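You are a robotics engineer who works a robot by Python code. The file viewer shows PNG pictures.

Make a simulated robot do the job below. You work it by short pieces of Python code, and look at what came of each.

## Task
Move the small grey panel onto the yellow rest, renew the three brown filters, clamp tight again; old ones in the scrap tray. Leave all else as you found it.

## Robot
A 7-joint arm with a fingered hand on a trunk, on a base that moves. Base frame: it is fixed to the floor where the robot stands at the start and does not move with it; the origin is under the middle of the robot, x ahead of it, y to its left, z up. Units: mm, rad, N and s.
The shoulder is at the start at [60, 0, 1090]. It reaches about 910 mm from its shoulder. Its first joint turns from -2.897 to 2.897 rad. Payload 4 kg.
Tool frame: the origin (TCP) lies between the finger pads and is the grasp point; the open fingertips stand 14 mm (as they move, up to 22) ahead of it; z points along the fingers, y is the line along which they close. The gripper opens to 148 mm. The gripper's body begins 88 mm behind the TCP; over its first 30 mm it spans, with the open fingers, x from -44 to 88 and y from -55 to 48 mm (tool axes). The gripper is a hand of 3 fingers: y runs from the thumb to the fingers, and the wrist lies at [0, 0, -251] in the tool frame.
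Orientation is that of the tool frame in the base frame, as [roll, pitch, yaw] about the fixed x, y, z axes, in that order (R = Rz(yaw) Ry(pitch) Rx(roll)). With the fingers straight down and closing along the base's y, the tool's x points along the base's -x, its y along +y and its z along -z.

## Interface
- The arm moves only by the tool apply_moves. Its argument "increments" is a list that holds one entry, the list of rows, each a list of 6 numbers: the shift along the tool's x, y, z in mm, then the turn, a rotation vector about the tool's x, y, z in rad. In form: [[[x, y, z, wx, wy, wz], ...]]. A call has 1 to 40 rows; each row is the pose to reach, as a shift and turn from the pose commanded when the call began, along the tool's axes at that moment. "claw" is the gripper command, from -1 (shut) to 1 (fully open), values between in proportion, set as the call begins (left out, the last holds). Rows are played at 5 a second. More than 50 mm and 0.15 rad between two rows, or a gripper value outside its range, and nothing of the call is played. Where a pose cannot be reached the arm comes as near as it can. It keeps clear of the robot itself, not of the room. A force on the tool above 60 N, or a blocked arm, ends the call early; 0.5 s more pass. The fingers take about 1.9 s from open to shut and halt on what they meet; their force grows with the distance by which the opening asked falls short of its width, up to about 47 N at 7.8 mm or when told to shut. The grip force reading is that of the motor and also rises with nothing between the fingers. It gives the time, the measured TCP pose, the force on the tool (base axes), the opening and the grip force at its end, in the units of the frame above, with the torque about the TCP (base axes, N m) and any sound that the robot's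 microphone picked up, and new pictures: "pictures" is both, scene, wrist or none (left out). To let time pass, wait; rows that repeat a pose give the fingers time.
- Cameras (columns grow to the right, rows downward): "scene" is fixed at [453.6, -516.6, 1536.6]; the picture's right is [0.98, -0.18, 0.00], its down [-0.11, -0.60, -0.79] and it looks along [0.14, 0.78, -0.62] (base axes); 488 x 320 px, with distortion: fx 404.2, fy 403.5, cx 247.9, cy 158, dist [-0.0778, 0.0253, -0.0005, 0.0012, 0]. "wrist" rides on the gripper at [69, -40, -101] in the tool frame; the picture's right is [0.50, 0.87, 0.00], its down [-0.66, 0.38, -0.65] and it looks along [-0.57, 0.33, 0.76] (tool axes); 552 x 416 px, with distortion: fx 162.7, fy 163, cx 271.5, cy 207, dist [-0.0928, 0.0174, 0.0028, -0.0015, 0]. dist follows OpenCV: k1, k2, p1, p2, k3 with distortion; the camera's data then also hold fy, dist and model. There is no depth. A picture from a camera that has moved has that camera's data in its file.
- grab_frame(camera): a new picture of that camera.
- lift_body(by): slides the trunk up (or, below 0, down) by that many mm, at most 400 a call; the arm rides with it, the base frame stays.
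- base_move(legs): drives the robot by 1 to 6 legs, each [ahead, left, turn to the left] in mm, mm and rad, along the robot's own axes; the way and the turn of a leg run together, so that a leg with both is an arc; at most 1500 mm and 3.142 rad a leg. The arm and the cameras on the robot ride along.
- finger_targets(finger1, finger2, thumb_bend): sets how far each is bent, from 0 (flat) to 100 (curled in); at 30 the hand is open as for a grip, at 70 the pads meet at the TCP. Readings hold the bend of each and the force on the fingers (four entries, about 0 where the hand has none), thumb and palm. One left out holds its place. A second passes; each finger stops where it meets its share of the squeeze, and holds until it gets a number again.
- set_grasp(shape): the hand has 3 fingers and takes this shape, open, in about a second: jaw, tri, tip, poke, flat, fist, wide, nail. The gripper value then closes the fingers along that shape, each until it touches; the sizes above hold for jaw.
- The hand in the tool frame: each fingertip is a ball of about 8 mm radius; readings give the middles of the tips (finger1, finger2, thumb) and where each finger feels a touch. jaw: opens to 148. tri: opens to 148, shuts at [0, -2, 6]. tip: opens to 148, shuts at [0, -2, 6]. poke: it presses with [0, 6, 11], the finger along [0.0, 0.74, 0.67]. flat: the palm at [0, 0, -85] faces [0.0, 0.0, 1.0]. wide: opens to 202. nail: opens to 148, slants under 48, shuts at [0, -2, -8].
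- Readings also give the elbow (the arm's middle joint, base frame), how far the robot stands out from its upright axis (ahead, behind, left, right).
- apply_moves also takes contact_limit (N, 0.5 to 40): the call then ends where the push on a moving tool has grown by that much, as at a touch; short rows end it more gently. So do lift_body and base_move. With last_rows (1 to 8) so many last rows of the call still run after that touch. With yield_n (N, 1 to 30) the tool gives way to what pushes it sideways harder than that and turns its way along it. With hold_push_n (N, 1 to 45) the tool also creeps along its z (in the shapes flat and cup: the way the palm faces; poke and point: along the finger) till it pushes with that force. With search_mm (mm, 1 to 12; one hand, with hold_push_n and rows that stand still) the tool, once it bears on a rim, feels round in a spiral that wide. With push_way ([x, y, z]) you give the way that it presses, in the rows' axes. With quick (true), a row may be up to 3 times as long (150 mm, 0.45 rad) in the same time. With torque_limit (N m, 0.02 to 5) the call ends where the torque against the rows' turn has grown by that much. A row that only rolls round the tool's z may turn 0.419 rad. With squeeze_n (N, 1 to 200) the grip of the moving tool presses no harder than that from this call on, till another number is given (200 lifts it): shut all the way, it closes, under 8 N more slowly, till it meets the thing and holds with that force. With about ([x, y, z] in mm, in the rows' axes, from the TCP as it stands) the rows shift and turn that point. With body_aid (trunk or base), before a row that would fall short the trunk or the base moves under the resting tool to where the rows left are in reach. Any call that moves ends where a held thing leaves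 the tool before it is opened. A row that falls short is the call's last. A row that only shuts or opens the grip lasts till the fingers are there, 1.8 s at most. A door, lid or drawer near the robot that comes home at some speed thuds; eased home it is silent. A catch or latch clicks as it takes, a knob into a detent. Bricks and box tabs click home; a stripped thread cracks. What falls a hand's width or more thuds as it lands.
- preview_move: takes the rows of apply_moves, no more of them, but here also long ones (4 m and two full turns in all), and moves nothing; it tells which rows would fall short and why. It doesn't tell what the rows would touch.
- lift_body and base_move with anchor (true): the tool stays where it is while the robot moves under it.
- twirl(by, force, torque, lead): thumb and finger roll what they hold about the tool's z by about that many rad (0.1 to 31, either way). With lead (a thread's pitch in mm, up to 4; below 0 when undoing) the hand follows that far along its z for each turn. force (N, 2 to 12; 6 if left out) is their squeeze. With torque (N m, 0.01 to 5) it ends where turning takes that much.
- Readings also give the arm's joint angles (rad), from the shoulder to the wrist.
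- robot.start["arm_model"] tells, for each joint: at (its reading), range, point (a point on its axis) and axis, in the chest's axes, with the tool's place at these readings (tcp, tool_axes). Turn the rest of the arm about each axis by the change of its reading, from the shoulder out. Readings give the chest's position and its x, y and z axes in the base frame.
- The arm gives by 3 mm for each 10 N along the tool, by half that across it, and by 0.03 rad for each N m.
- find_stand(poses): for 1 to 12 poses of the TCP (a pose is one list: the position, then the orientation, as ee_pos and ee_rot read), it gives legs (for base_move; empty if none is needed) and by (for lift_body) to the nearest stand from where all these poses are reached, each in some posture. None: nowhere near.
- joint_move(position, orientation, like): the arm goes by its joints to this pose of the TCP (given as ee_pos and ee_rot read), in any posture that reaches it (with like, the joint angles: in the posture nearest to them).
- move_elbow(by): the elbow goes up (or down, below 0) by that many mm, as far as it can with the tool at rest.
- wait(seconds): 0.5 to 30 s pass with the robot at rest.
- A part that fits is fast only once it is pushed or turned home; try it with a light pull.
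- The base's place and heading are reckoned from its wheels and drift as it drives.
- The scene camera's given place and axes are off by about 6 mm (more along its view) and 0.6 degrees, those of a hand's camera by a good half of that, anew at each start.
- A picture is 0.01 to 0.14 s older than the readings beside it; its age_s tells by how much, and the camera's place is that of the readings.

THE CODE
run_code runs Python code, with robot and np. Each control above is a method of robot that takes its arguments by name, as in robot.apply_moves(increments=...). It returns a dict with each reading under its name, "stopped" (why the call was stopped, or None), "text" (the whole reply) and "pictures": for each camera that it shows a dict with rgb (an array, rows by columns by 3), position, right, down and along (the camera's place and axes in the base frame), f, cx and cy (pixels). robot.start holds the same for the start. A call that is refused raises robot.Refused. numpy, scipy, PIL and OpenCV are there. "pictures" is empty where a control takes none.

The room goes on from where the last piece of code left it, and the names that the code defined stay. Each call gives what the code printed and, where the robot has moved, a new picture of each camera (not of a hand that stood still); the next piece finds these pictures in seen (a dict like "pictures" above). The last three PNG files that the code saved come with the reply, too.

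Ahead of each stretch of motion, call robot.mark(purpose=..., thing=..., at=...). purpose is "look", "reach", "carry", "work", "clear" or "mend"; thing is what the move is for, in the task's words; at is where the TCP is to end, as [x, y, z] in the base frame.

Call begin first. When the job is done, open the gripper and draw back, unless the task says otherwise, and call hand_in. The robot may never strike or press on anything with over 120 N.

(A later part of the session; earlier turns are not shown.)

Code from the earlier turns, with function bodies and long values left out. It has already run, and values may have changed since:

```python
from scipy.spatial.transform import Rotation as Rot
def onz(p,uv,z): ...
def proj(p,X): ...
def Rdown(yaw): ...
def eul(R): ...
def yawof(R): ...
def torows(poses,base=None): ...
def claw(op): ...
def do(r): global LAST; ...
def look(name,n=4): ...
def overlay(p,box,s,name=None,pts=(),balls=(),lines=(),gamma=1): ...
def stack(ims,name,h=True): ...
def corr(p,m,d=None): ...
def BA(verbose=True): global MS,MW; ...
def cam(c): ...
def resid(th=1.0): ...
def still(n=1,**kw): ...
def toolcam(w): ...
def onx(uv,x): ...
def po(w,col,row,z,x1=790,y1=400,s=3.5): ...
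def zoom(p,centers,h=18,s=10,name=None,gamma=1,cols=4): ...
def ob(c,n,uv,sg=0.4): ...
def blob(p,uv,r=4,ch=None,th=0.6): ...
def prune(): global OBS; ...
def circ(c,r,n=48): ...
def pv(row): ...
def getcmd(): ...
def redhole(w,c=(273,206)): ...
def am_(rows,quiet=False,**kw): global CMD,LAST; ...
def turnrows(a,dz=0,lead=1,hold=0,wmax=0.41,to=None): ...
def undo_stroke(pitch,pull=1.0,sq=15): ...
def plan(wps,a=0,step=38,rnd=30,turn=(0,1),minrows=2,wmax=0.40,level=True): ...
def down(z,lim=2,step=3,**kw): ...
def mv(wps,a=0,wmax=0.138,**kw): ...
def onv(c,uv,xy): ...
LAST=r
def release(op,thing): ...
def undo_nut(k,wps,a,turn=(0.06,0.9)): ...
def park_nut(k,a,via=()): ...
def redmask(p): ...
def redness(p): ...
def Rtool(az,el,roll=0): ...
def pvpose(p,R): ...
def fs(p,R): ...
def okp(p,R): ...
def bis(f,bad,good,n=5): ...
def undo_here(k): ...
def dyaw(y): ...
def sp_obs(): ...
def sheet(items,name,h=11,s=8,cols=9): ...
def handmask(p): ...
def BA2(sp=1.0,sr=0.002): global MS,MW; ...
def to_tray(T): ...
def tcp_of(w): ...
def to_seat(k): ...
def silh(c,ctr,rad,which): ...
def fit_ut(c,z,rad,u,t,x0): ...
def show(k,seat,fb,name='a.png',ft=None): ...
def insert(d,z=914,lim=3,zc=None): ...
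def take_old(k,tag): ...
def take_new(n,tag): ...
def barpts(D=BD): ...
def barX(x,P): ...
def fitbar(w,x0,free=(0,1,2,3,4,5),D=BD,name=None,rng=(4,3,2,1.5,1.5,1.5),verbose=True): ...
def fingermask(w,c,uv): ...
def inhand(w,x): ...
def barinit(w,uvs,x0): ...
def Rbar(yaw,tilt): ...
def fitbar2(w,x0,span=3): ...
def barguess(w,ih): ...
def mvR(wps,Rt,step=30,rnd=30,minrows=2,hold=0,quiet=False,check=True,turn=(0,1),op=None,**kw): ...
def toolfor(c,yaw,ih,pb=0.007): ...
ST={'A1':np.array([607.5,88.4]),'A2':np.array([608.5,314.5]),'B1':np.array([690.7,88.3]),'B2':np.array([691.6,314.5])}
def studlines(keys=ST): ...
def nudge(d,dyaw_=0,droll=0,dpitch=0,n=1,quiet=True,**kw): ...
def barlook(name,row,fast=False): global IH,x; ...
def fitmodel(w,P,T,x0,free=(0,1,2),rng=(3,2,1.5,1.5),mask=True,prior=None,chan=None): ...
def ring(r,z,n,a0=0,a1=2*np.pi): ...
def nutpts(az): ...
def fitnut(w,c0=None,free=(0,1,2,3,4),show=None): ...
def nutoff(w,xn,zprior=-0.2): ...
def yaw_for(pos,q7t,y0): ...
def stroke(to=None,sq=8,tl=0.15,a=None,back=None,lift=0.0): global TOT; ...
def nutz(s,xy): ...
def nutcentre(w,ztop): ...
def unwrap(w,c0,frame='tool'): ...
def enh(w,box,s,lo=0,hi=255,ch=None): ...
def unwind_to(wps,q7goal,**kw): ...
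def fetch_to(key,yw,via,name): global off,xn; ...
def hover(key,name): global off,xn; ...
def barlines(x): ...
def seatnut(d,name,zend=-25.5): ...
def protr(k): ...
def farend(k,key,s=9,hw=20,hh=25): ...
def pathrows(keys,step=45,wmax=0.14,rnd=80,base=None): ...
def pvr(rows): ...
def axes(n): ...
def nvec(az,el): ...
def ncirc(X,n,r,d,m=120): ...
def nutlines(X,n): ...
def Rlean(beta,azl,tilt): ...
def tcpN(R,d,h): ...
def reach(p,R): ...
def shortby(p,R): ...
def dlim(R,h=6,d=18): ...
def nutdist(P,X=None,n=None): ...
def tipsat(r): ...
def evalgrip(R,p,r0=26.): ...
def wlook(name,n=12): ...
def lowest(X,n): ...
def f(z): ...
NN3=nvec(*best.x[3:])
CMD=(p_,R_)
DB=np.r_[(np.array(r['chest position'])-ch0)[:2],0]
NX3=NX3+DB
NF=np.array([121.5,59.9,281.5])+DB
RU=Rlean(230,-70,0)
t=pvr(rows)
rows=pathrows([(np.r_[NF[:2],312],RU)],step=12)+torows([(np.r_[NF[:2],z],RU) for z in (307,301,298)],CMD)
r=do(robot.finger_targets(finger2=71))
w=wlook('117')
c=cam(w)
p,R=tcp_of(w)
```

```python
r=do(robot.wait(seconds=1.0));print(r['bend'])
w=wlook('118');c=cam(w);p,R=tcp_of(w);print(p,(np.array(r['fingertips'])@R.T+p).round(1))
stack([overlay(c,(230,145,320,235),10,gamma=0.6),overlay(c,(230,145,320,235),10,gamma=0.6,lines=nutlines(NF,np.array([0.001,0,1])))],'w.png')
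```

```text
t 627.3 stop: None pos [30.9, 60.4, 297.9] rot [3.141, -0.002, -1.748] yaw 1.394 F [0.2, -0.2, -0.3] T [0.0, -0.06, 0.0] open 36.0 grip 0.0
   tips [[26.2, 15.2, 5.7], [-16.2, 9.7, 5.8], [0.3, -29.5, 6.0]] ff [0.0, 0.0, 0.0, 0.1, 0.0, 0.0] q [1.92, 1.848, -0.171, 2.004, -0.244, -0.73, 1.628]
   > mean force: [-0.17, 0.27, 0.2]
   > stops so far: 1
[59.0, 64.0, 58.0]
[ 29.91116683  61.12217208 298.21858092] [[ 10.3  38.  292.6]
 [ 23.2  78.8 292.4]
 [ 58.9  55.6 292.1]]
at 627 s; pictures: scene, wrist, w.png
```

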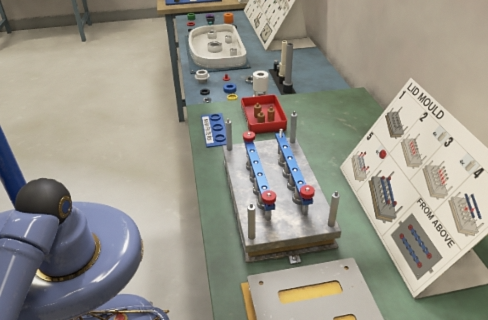

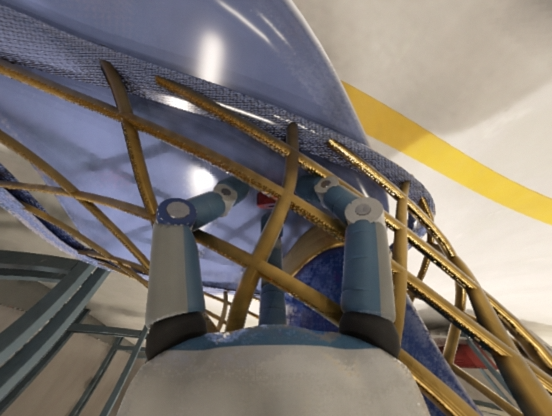

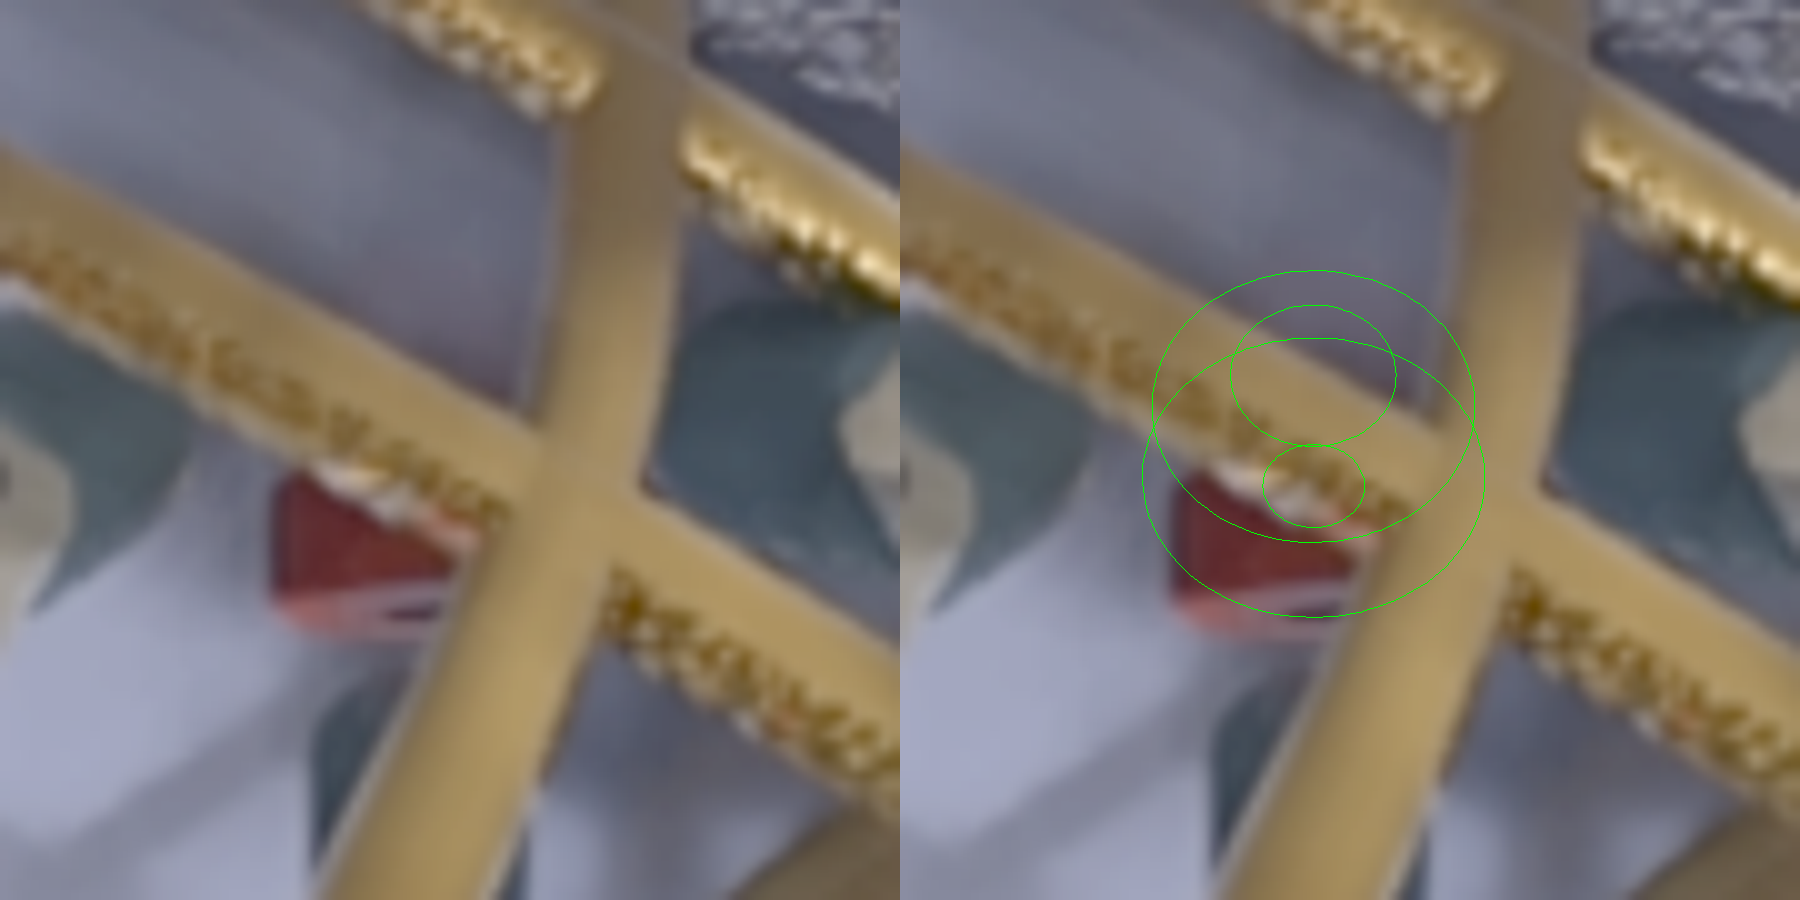

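```python
r=do(robot.wait(seconds=2.6));print(r['bend'])
w=wlook('119');c=cam(w);p,R=tcp_of(w);print(p,(np.array(r['fingertips'])@R.T+p).round(1))
stack([overlay(c,(230,145,320,235),10,gamma=0.6),overlay(c,(230,145,320,235),10,gamma=0.6,lines=nutlines(NF,np.array([0.001,0,1])))],'w.png')
```

```text
t 629.9 stop: None pos [30.9, 60.4, 297.9] rot [3.141, -0.002, -1.748] yaw 1.394 F [-0.6, -0.3, 0.3] T [0.0, 0.0, -0.03] open 35.9 grip 0.1
   tips [[26.2, 15.2, 5.7], [-6.5, 3.3, 5.4], [-0.4, -29.0, 6.4]] ff [0.0, 0.0, 0.1, 0.0, 0.0, 0.0] q [1.92, 1.848, -0.171, 2.004, -0.244, -0.73, 1.628]
   > mean force: [0.02, -0.07, -0.24]
   > stops so far: 1
[59.0, 71.0, 58.0]
[ 29.80987184  61.12577418 298.22159725] [[ 10.2  38.  292.6]
 [ 27.7  68.1 292.8]
 [ 58.4  56.4 291.7]]
at 630 s; pictures: scene, wrist, w.png
```

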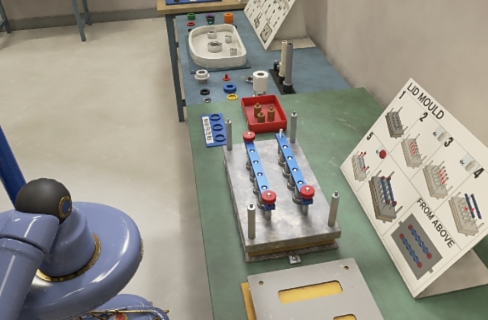

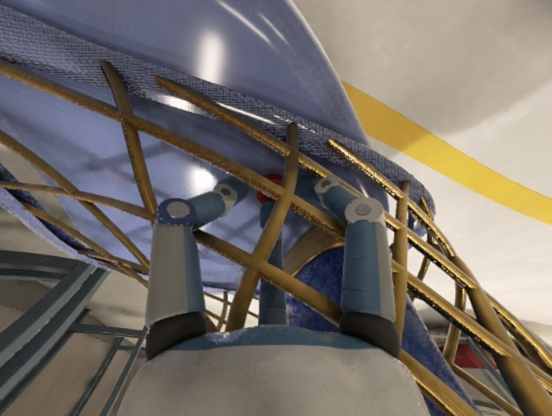

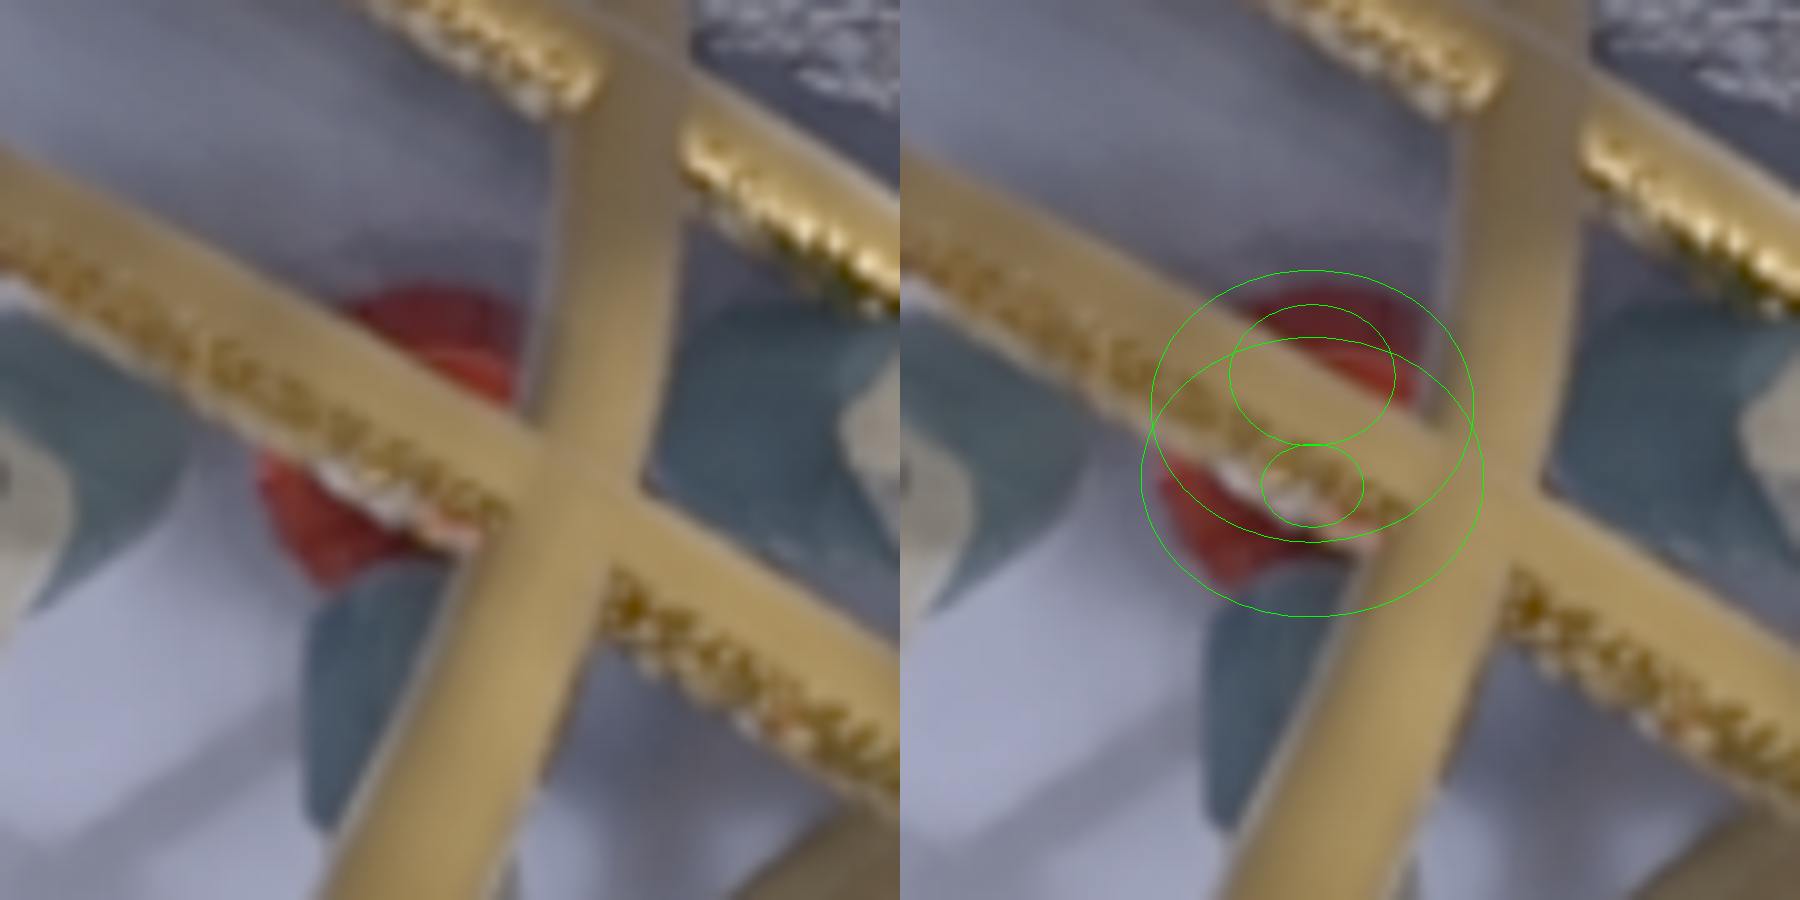

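```python
u=proj(c,NF)[0]+[1.8,1.2];Xn=onz(c,u,281.3);print(Xn,Xn-p)
tg=CMD[0][:2]+(Xn-p)[:2]
rows=[[0]*6]*2+torows([(np.r_[tg,z],RU) for z in (294,289,285,282,280.3)],CMD);print(pvr(rows))
r=am_(rows,claw=claw(44),squeeze_n=6,contact_limit=3)
w=wlook('120');c=cam(w);p,R=tcp_of(w);print(p,(np.array(r['fingertips'])@R.T+p).round(1))
stack([overlay(c,(230,160,320,250),10,gamma=0.6),overlay(c,(230,160,320,250),10,gamma=0.6,lines=nutlines(Xn,np.array([0.001,0,1])))],'w.png')
```

```text
[ 29.00484941  60.64189405 281.3       ] [ -0.80502242  -0.48388013 -16.92159725]
every row is in reach
fingertips at the last pose, as now bent (base frame): [[11.0, 36.0, 275.0], [28.0, 66.0, 275.0], [59.0, 54.0, 274.0]]
t 632.1 stop: None pos [29.9, 60.0, 280.4] rot [3.141, -0.002, -1.748] yaw 1.394 F [0.2, 0.8, 0.1] T [0.03, 0.0, -0.01] open 44.8 grip 0.0
   tips [[26.0, 14.6, 5.9], [-26.0, 15.9, 5.6], [-0.1, -30.5, 6.0]] ff [0.0, 0.0, 0.0, 0.1, 0.1, 0.0] q [1.927, 1.894, -0.166, 1.932, -0.243, -0.705, 1.63]
   > joints allow a turn about the tool's z of: [1.222, -3.316]
   > stops so far: 1
   cmd [ 30.19  59.32 280.3 ] [-3.1416  0.     -1.7453]
[ 28.81479181  60.23380381 279.20020744] [[  9.9  37.2 273.4]
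 [ 17.7  88.6 273.6]
 [ 58.8  55.  273.1]]
at 632 s; pictures: scene, wrist, w.png
```

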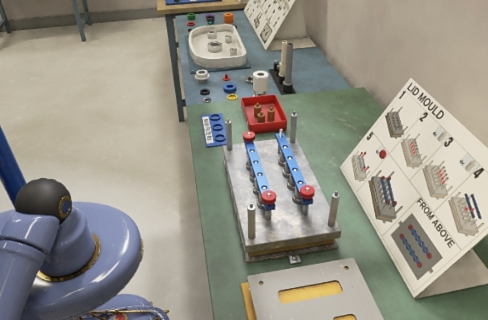

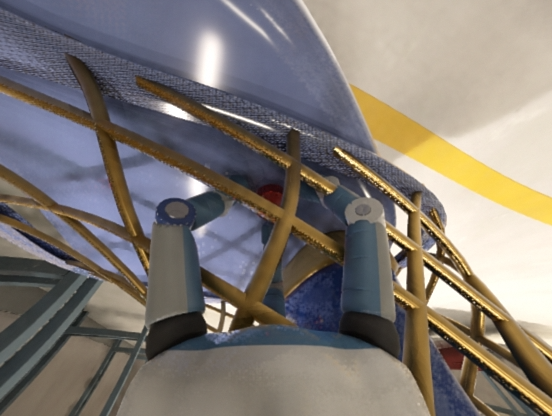

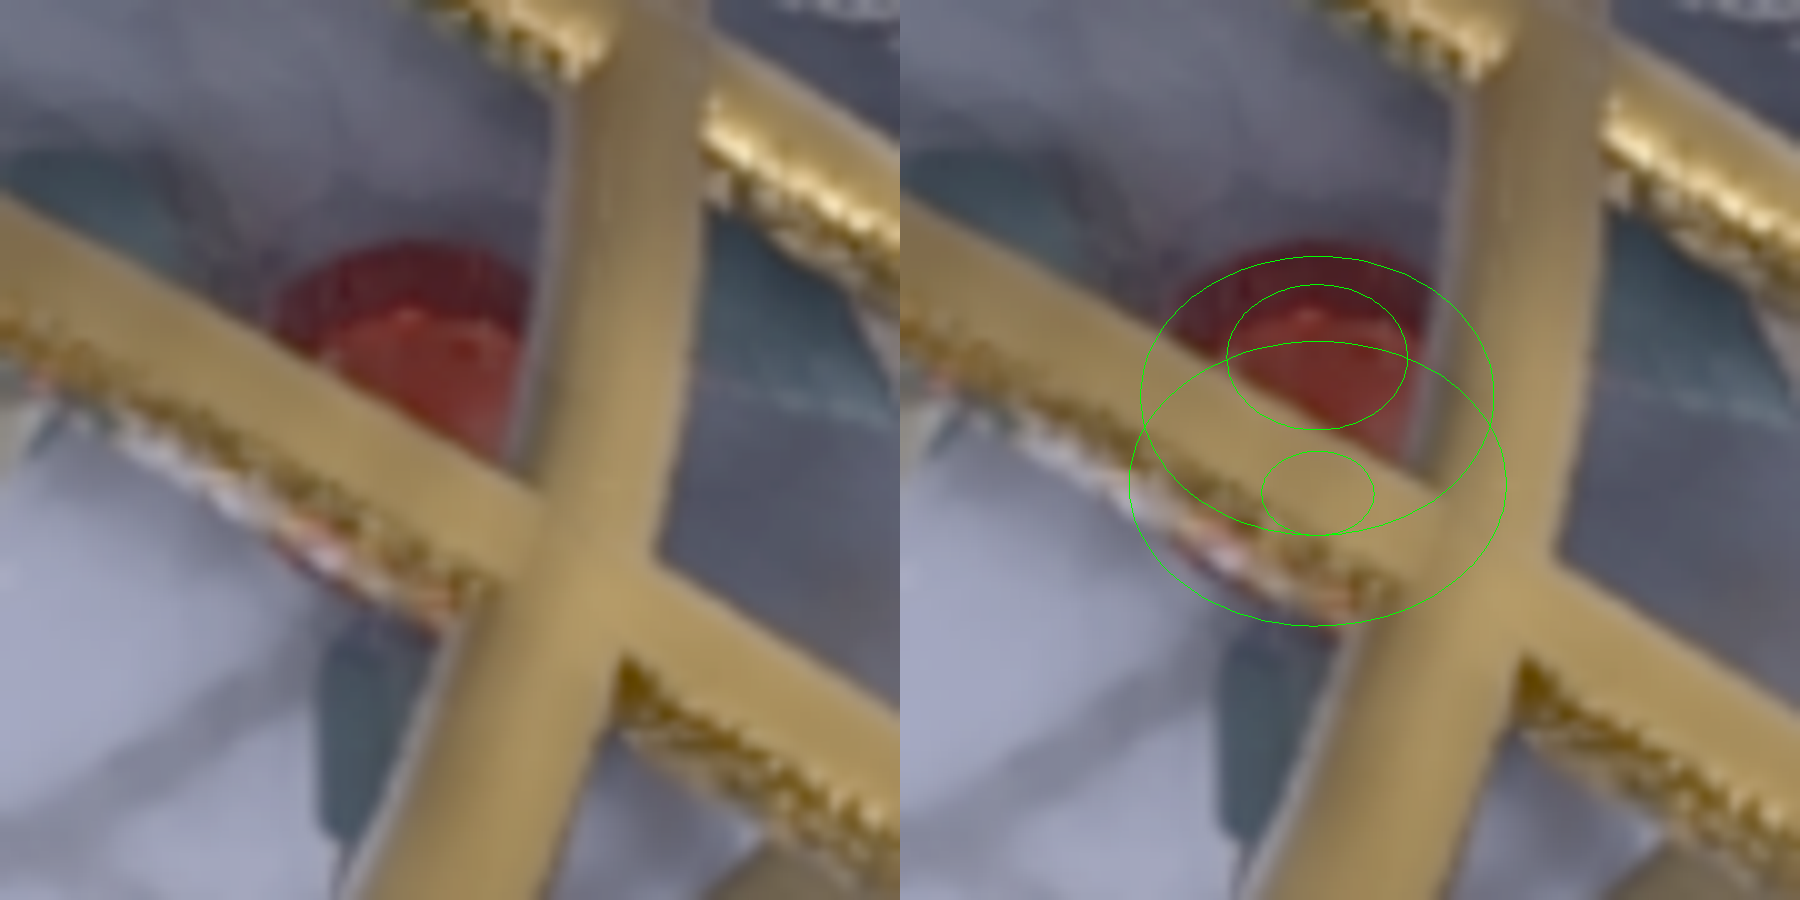

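```python
r=am_([[0]*6]*2,claw=claw(20),squeeze_n=6)
p0=CMD[0].copy()
if min(r['finger forces'][i] for i in (0,1,4))>1.5:
    robot.mark(purpose='carry',thing='clamp nut',at=[691.,314.,957.])
    rows=pathrows([(p0+[0,-2,25],RU),(p0+[15,-45,60],RU)],step=14,rnd=20);t=pvr(rows);print(t)
    if t.startswith('every row'): r=am_(rows)
w=wlook('121');c=cam(w);p,R=tcp_of(w);print(p,r['elbow'])
stack([overlay(c,(230,160,320,250),10,gamma=0.6),overlay(c,(0,0,552,416),1.6,gamma=0.7)],'w.png')
```

```text
t 633.1 stop: None pos [29.9, 60.0, 280.4] rot [3.141, -0.002, -1.748] yaw 1.394 F [-0.4, -0.5, -0.2] T [0.01, 0.0, -0.02] open 29.3 grip 5.8
   tips [[17.7, 10.1, 5.1], [-18.2, 10.3, 5.5], [0.4, -21.0, 4.8]] ff [4.0, 4.6, 0.1, 0.0, 3.9, 0.1] q [1.927, 1.894, -0.168, 1.934, -0.243, -0.705, 1.63]
   > mean force: [-0.23, -0.24, -0.08]
   > touch: [[12.1, 6.9, 4.9], [-12.7, 7.5, 4.5], [-1.1, -14.8, 5.0]]
   > joints allow a turn about the tool's z of: [1.222, -3.316]
   > stops so far: 1
   cmd [ 30.19  59.32 280.3 ] [-3.1416  0.     -1.7453]
every row is in reach
fingertips at the last pose, as now bent (base frame): [[32.0, -2.0, 335.0], [39.0, 34.0, 335.0], [66.0, 11.0, 335.0]]
t 635.1 stop: None pos [43.7, 14.4, 339.0] rot [3.141, -0.002, -1.748] yaw 1.394 F [-0.3, -1.0, -0.2] T [0.01, -0.02, -0.03] open 29.2 grip 6.1
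   tips [[17.7, 10.1, 5.1], [-18.2, 10.3, 5.5], [0.4, -21.0, 4.8]] ff [3.9, 4.9, 0.0, 0.0, 4.2, 0.0] q [1.848, 1.672, -0.127, 2.11, -0.208, -0.654, 1.648]
   > touch: [[12.0, 7.4, 5.0], [-13.0, 7.1, 4.6], [-1.2, -14.4, 4.9]]
   > joints allow a turn about the tool's z of: [1.571, -5.934]
   > stops so far: 1
   cmd [ 45.19  14.32 340.3 ] [-3.1416  0.     -1.7453]
[ 43.016869    15.34319587 339.72514262] [36.1, -153.3, 866.6]
at 635 s; pictures: scene, wrist, w.png
```

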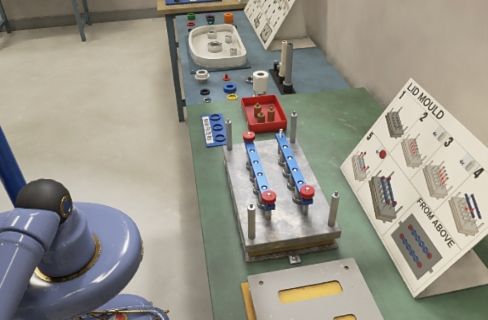

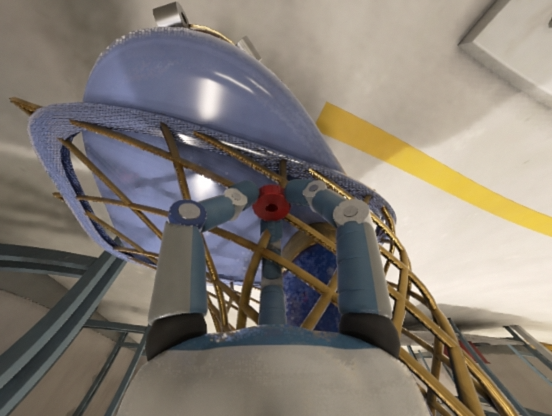

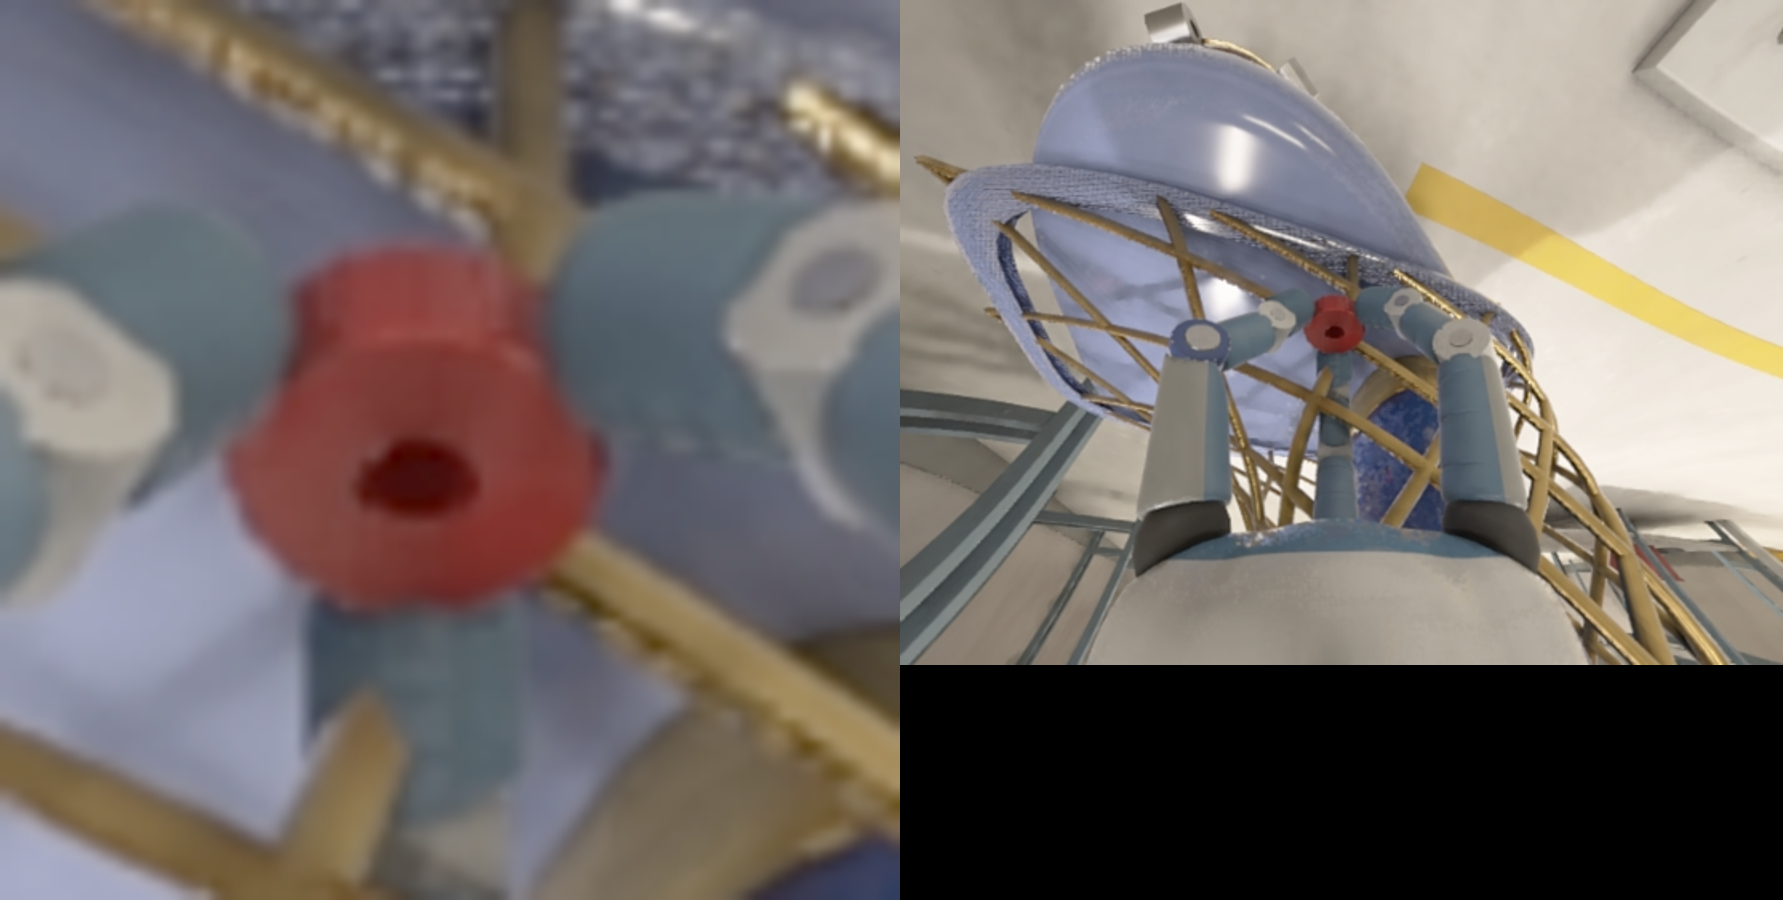

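```python
xn=fitnut(w);off=nutoff(w,xn)
rows1=[[float(v) for v in r_] for r_ in plan([(70,-120,430),(80,-190,570)],1.4,30,60,(0,1),2,0.138,level=False)]
print(len(rows1),pvr(rows1))
if pvr(rows1).startswith('every row'):
    r=am_(rows1);print(r['elbow'])
    if r['stopped'] is None:
        r=do(robot.lift_body(by=150));p_,R_,e=getcmd();CMD=(p_,R_);print(CMD[0],eul(CMD[1]),r['elbow'],r['chest position'])
        a2=4.5;Rt=Rdown(yawof(CMD[1])+a2);tgt=np.r_[ST['B2']+[0.5,0.5]-(Rt@off)[:2],984.]
        rows2=[[float(v) for v in r_] for r_ in plan([(220,-270,940),(430,-160,1050),(tgt[0],tgt[1],1040),tgt],a2,42,70,(0,1),2,0.138,level=False)]
        print(len(rows2),tgt,pvr(rows2))
```

```text
nut top [ 43.31  15.15 341.13] tilt [-0.054 -0.058] rms 0.30 n 94 | top-tcp [ 0.29 -0.19  1.4 ] hub-tcp [  1.33  -1.16 -16.54]
t tips 0.43 height 1.39 -> 0.63 tips centre [-0.31 -0.24] picture [-0.4  -0.01 -0.68]
13 every row is in reach
fingertips at the last pose, as now bent (base frame): [[94.0, -205.0, 565.0], [60.0, -193.0, 565.0], [87.0, -170.0, 565.0]]
t 638.8 stop: None pos [80.6, -191.3, 570.0] rot [3.137, 0.001, -0.347] yaw 2.795 F [-0.4, 0.5, -0.9] T [0.0, -0.01, 0.01] open 29.4 grip 5.5
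   tips [[18.6, 9.4, 5.1], [-18.2, 10.3, 5.5], [0.4, -21.0, 4.8]] ff [4.0, 4.7, 0.0, 0.0, 4.3, 0.0] q [1.922, 0.864, 0.229, 2.154, -0.923, 0.218, 1.056]
   > touch: [[11.9, 8.7, 5.5], [-13.4, 6.8, 4.5], [-0.8, -14.5, 3.9]]
   > joints allow a turn about the tool's z of: [4.014, -4.363]
   > stops so far: 1
   cmd [  80. -190.  570.] [ 3.1416  0.     -0.3453]
[44.1, -98.0, 1131.4]
t 641.2 stop: None pos [79.0, -191.3, 718.8] rot [3.137, 0.001, -0.347] yaw 2.795 F [0.3, -0.8, -0.1] T [0.01, -0.01, -0.04] open 29.4 grip 6.0
   tips [[18.6, 9.4, 5.1], [-18.2, 10.3, 5.5], [0.4, -21.0, 4.8]] ff [4.0, 4.7, 0.0, 0.0, 4.3, 0.1] q [1.925, 0.866, 0.232, 2.152, -0.932, 0.22, 1.063]
   > touch: [[11.6, 7.5, 4.2], [-12.9, 7.4, 5.1], [-0.6, -14.9, 4.8]]
   > stops so far: 1
[  79.49236746 -191.56573113  719.39907852] [ 3.14100437 -0.00273764 -0.34465182] [40.8, -102.1, 1279.9] [70.3, 164.2, 1088.5]
35 [691.8501735  314.70226313 984.        ] every row is in reach
fingertips at the last pose, as now bent (base frame): [[675.0, 304.0, 979.0], [693.0, 335.0, 979.0], [710.0, 303.0, 979.0]]
at 641 s; pictures: scene, wrist
```

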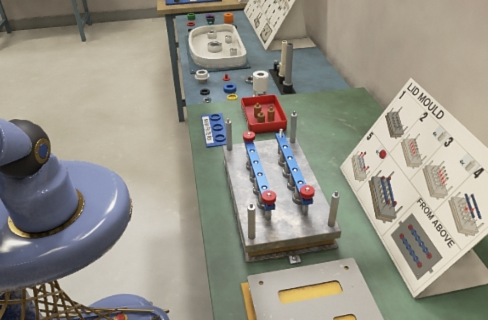

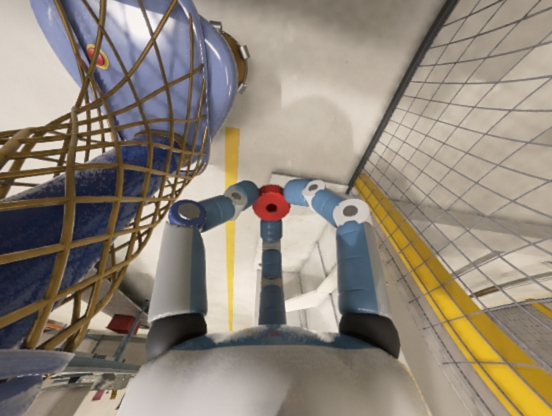

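```python
print(LAST['t'],CMD[0],LAST['finger forces'])
t=pvr(rows2);print(t)
if abs(LAST['t']-641.2)<0.5 and t.startswith('every row'):
    robot.mark(purpose='carry',thing='clamp nut',at=[691.9,314.7,957.])
    r=am_(rows2+[rows2[-1]]);print(r['elbow'])
    hover('B2','122')
```

```text
641.2 [  79.49236746 -191.56573113  719.39907852] [4.0, 4.7, 0.0, 0.0, 4.3, 0.1]
every row is in reach
fingertips at the last pose, as now bent (base frame): [[675.0, 304.0, 979.0], [693.0, 335.0, 979.0], [710.0, 303.0, 979.0]]
t 649.4 stop: None pos [694.7, 313.0, 982.4] rot [-3.139, -0.001, -2.128] yaw 1.014 F [0.4, -0.2, 0.4] T [-0.01, 0.02, -0.01] open 27.4 grip 5.9
   tips [[18.1, 10.3, 5.5], [-17.6, 8.7, 5.1], [0.4, -21.3, 6.9]] ff [3.2, 5.7, 0.0, 0.1, 4.1, 0.1] q [0.283, 1.145, 1.325, 1.114, -1.084, 1.552, -1.81]
   > touch: [[12.2, 8.0, 4.2], [-13.7, 6.9, 5.6], [-1.6, -15.4, 5.6]]
   > joints allow a turn about the tool's z of: [5.236, -1.222]
   > stops so far: 1
   cmd [691.85 314.7  984.  ] [-3.1388  0.     -2.1278]
[438.5, 111.1, 1223.2]
nut top [693.18 313.99 984.45] tilt [-0.06   0.025] rms 0.27 n 99 | top-tcp [ 0.43 -0.45  1.62] hub-tcp [ -0.02  -1.53 -16.34]
t tips -0.54 height 1.59 -> 0.19 tips centre [ 0.71 -0.72] picture [-0.01 -0.51 -1.41]
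tcp pic [692.75 314.44 982.83] nut axis - stud [ 1.55 -0.47]
(1, 0) [[-11.5   0.4]]
(0, 1) [[ 0.4 10. ]]
at 649 s; pictures: scene, wrist, fit.png
```

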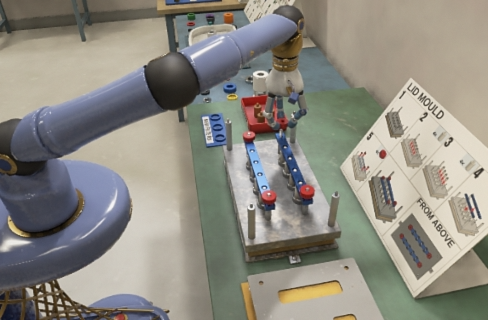

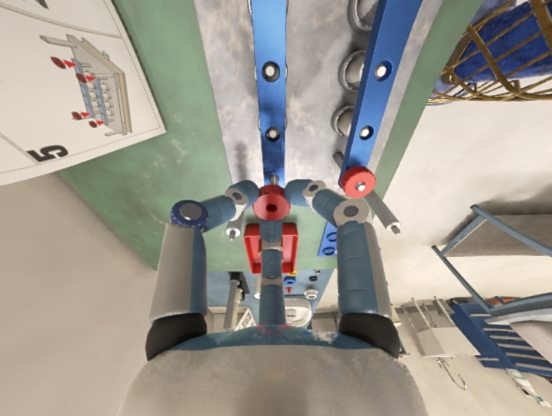

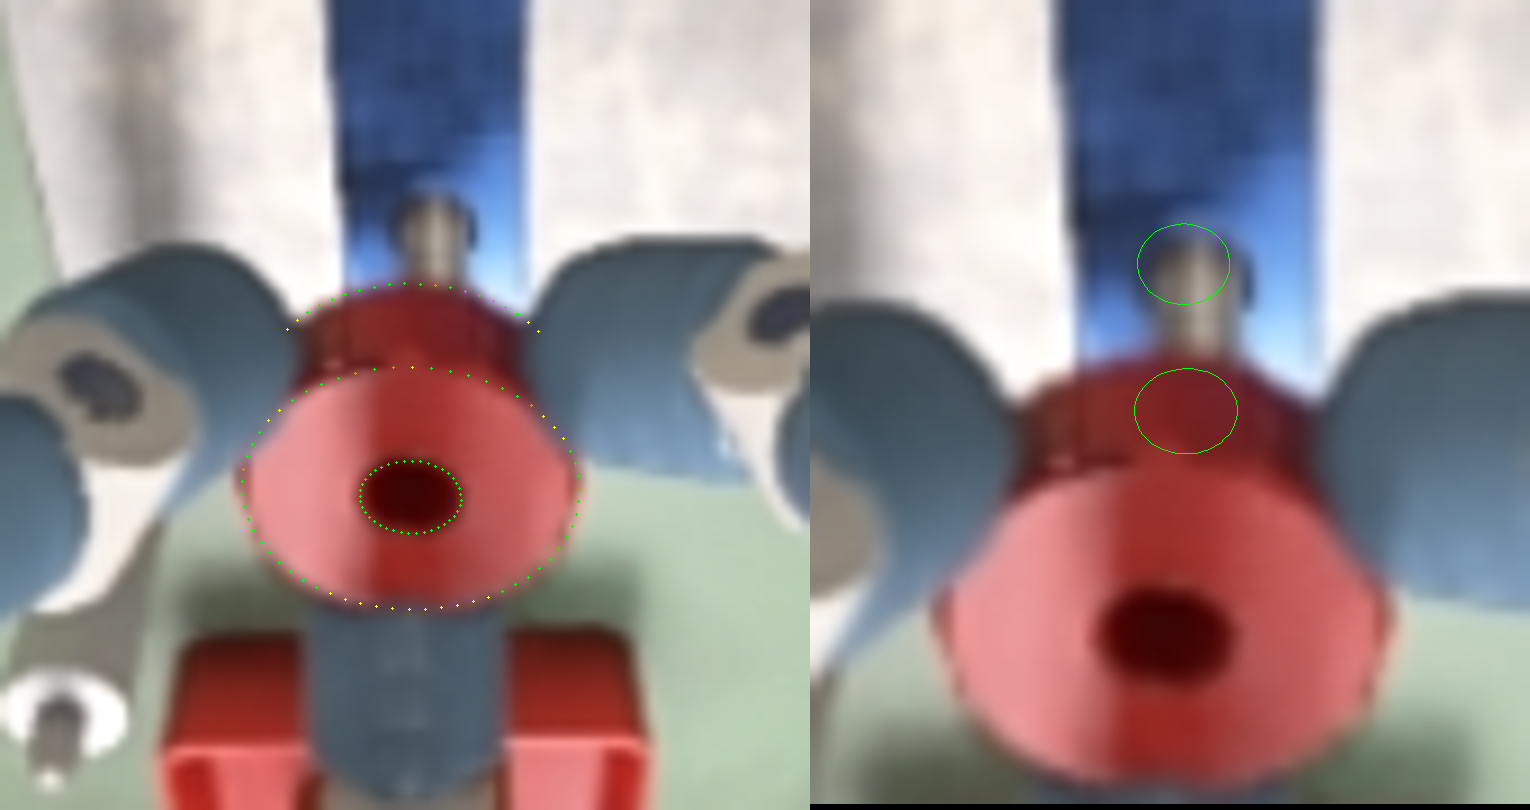

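```python
r=am_(torows([(CMD[0]+[-1.9,1.7,-4],Rdown(yawof(CMD[1])))],CMD),True)
hover('B2','123')
```

```text
t 649.9 None pos [691.8, 315.9, 978.3] cmd [690.  316.4 980. ] yaw 1.01 F [0.6, -0.1, -0.7] Tz 0.02 op 26.9 g 6.3 q7 -1.798 []
nut top [690.8  315.98 980.65] tilt [-0.009 -0.015] rms 0.35 n 92 | top-tcp [ 0.02 -0.74  1.42] hub-tcp [  0.3   -0.9  -16.57]
t tips 1.05 height 1.41 -> 0.96 tips centre [0.03 0.66] picture [-0.21  0.06 -0.32]
tcp pic [690.78 316.73 979.22] nut axis - stud [-0.89  2.46]
(1, 0) [[-11.8   0.4]]
(0, 1) [[ 0.5 10.3]]
at 650 s; pictures: scene, wrist, fit.png
```

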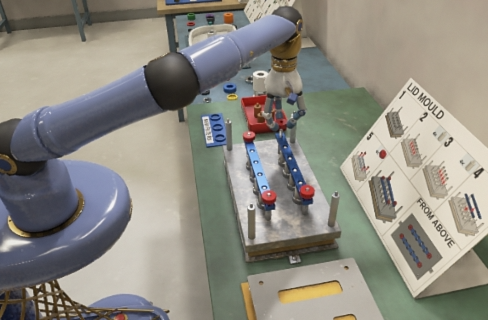

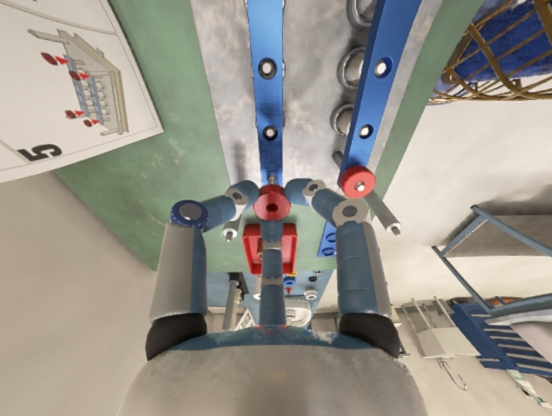

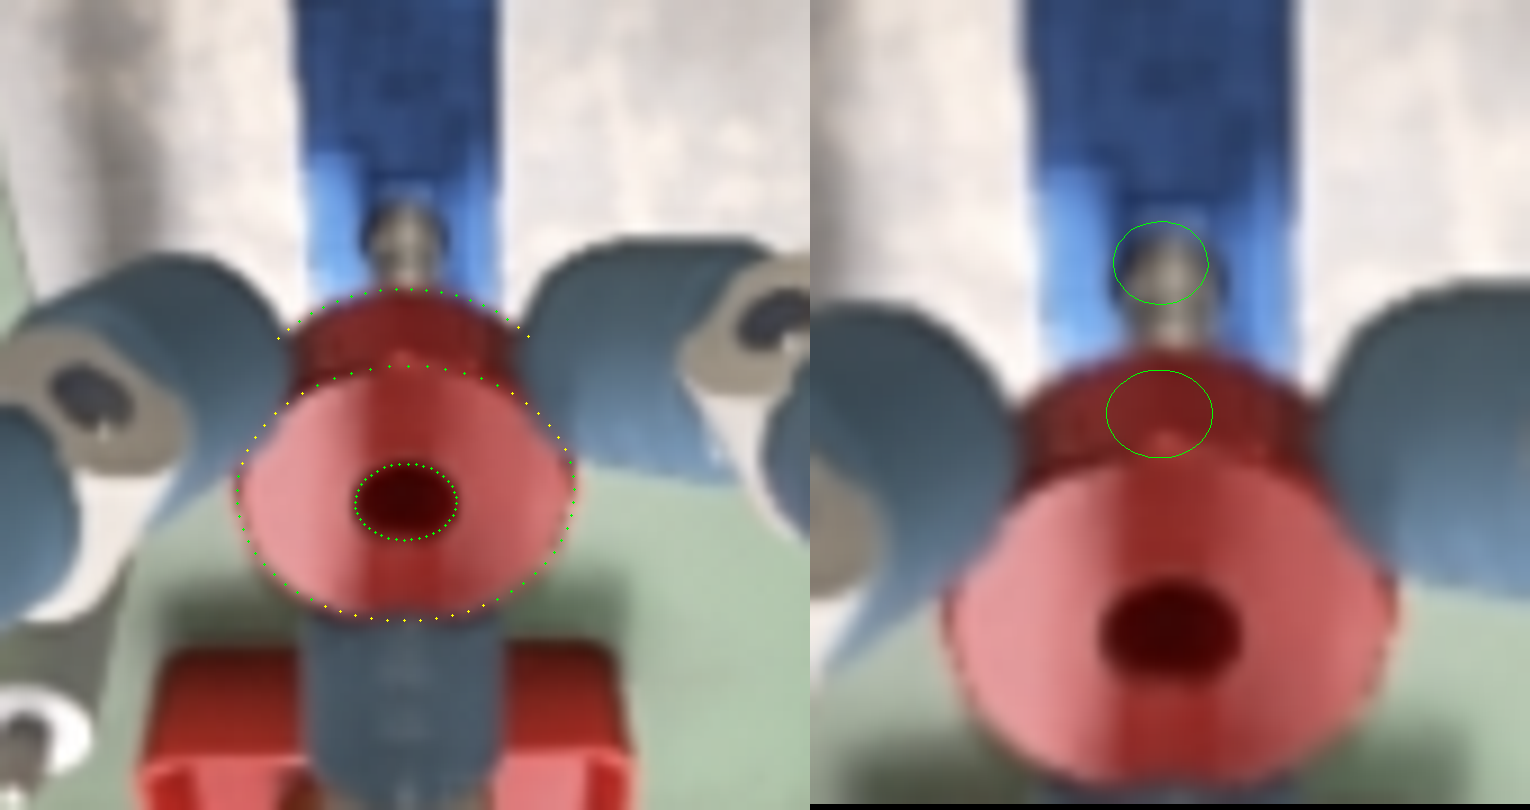

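```python
robot.mark(purpose='carry',thing='clamp nut',at=[690.2,315.9,957.0])
r=seatnut((0.2,-0.5),'124',-23)
print(protr('124'))
```

```text
t 652.5 stop: stopped in row 9: the force on the tool changed by as much as was asked; the commanded pose now lies on the row's line, as far along as the tool got pos [691.2, 314.5, 959.8] rot [-3.139, -0.003, -2.128] yaw 1.014 F [0.0, -0.9, 0.2] T [-0.02, -0.02, 0.02] open 26.9 grip 6.3
   tips [[18.2, 9.2, 5.6], [-18.0, 9.9, 5.5], [0.3, -20.3, 6.5]] ff [3.5, 4.9, 0.0, 0.1, 4.4, 0.1] q [0.3, 1.178, 1.328, 1.166, -1.117, 1.517, -1.778]
   > touch: [[11.9, 7.4, 6.0], [-13.2, 7.1, 4.4], [-1.3, -14.8, 5.7]]
   > joints allow a turn about the tool's z of: [5.585, -1.222]
   > stops so far: 1
   > stopped in row 9: the force on the tool changed by as much as was asked; the commanded pose now lies on the row's line, as far along as the tool got
   cmd [690.53 315.51 957.98] [ 3.1407  0.     -2.1277]
[691.04299095 316.45605452 959.53739421]
-2.0
at 652 s; pictures: scene, wrist, fit.png
```

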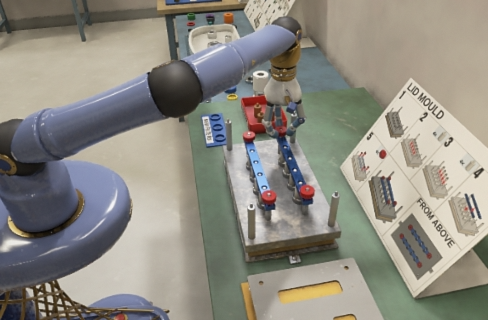

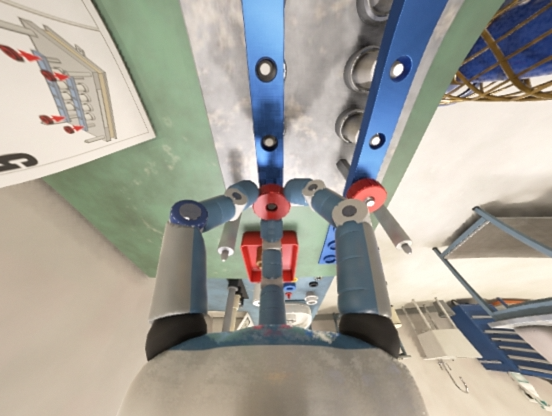

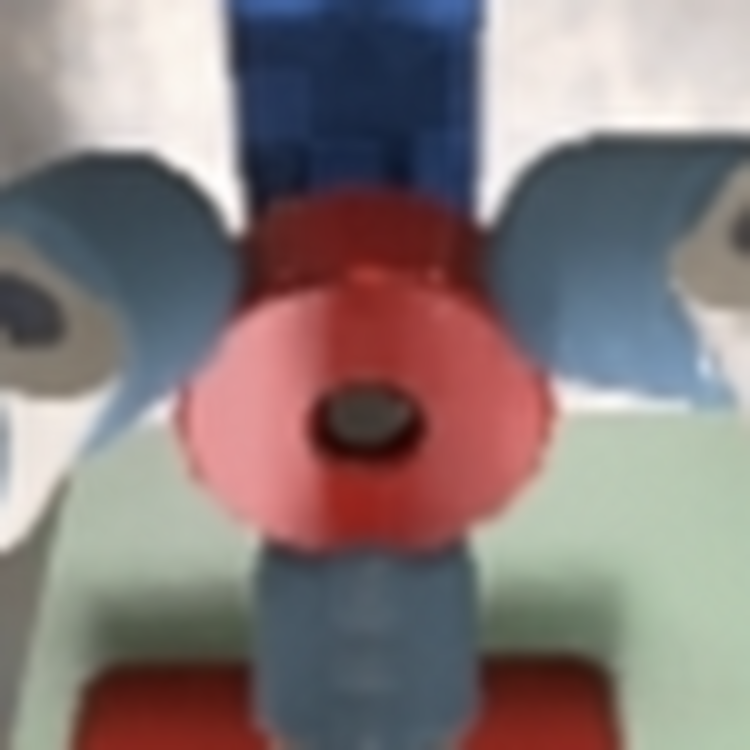

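```python
robot.mark(purpose='work',thing='clamp nut',at=[690.5,315.5,956.0])
a0=5.0
r=am_(turnrows(-a0,-a0*0.2-0.7,lead=0),True,torque_limit=0.15,squeeze_n=8)
TOT=a0
print(r['text'])
w,s=look('125');print(protr('125'));enh(w,(235,165,310,240),10).save('fit.png')
```

```text
t 655.6 None pos [691.4, 315.0, 957.0] cmd [690.5 315.5 956.3] yaw 2.29 F [2.4, -0.1, 1.6] Tz 0.01 op 28.7 g 8.2 q7 2.92 []
t: 655.6
ee_pos: [691.4, 315.0, 957.0]
ee_rot: [-3.14, 0.002, -0.849]
contact_force: [2.4, -0.1, 1.6]
wrist_torque: [-0.03, -0.01, 0.01]
opening: 28.7
grip_force: 8.2
shape: jaw
bend: [64.0, 64.0, 62.0]
finger forces: [6.1, 6.9, 0.1, 0.1, 7.0, 0.0]
fingertips: [[18.4, 8.5, 5.0], [-16.8, 10.7, 4.6], [0.7, -19.2, 4.7]]
touch: [[12.4, 7.6, 4.9], [-12.8, 7.2, 4.8], [-0.9, -14.8, 4.7]]
joint angles: [0.023, 0.86, 0.539, 1.166, -0.424, 1.222, 2.92]
elbow: [403.8, 175.1, 1285.8]
joints allow a turn about the tool's z of: [0.524, -6.283]
trunk travel left (down, up): [-525.0, 65.0]
robot x, y, heading: [75.1, 165.0, -0.007]
stands out: [724.0, 323.0, 339.0, 303.0]
chest position: [72.1, 162.9, 1091.1]
chest axes: [[1.0, -0.0015, -0.0003], [0.0015, 1.0, 0.0], [0.0003, 0.0, 1.0]]
stops so far: 1
-0.76
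at 656 s; pictures: scene, wrist, fit.png
```

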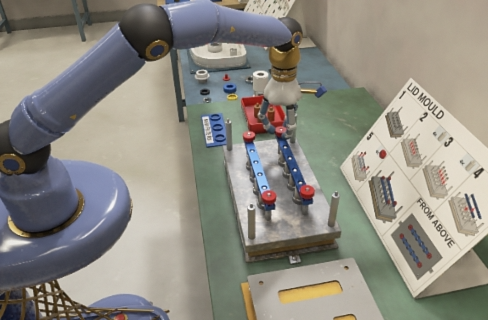

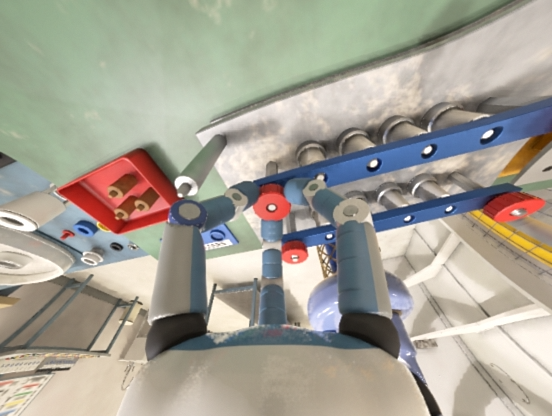

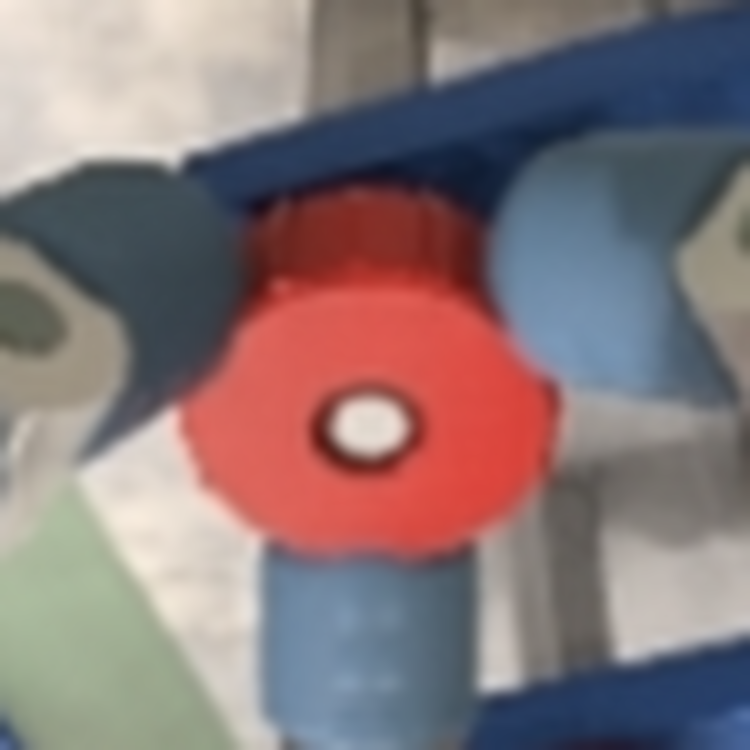

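```python
robot.mark(purpose='work',thing='clamp nut',at=[690.5,315.5,954.0])
for i in range(2):
    r=stroke(lift=0.3)
    w,s=look('126_%d'%i);print(TOT,protr('126_%d'%i))
    if r['stopped']: break
enh(w,(235,165,310,240),10).save('fit.png')
```

```text
t 659.9 None pos [690.2, 316.3, 957.2] cmd [690.5 315.5 956.6] yaw 1.76 F [-0.5, 0.1, -0.2] Tz 0.0 op 41.4 g 0.1 q7 -2.505 []
t 664.3 None pos [691.0, 316.3, 955.1] cmd [690.5 315.5 955.1] yaw 2.29 F [0.5, 0.0, 0.3] Tz 0.01 op 29.5 g 8.2 q7 2.923 []
10.74 0.47
t 668.8 None pos [691.3, 316.4, 955.0] cmd [690.5 315.5 955.4] yaw 1.76 F [0.4, 0.1, 0.1] Tz 0.02 op 42.6 g 0.0 q7 -2.503 []
t 673.1 None pos [690.5, 314.9, 953.3] cmd [690.5 315.5 954. ] yaw 2.29 F [-1.9, 0.0, 0.1] Tz 0.03 op 28.6 g 8.1 q7 2.93 []
16.48 1.59
at 673 s; pictures: scene, wrist, fit.png
```

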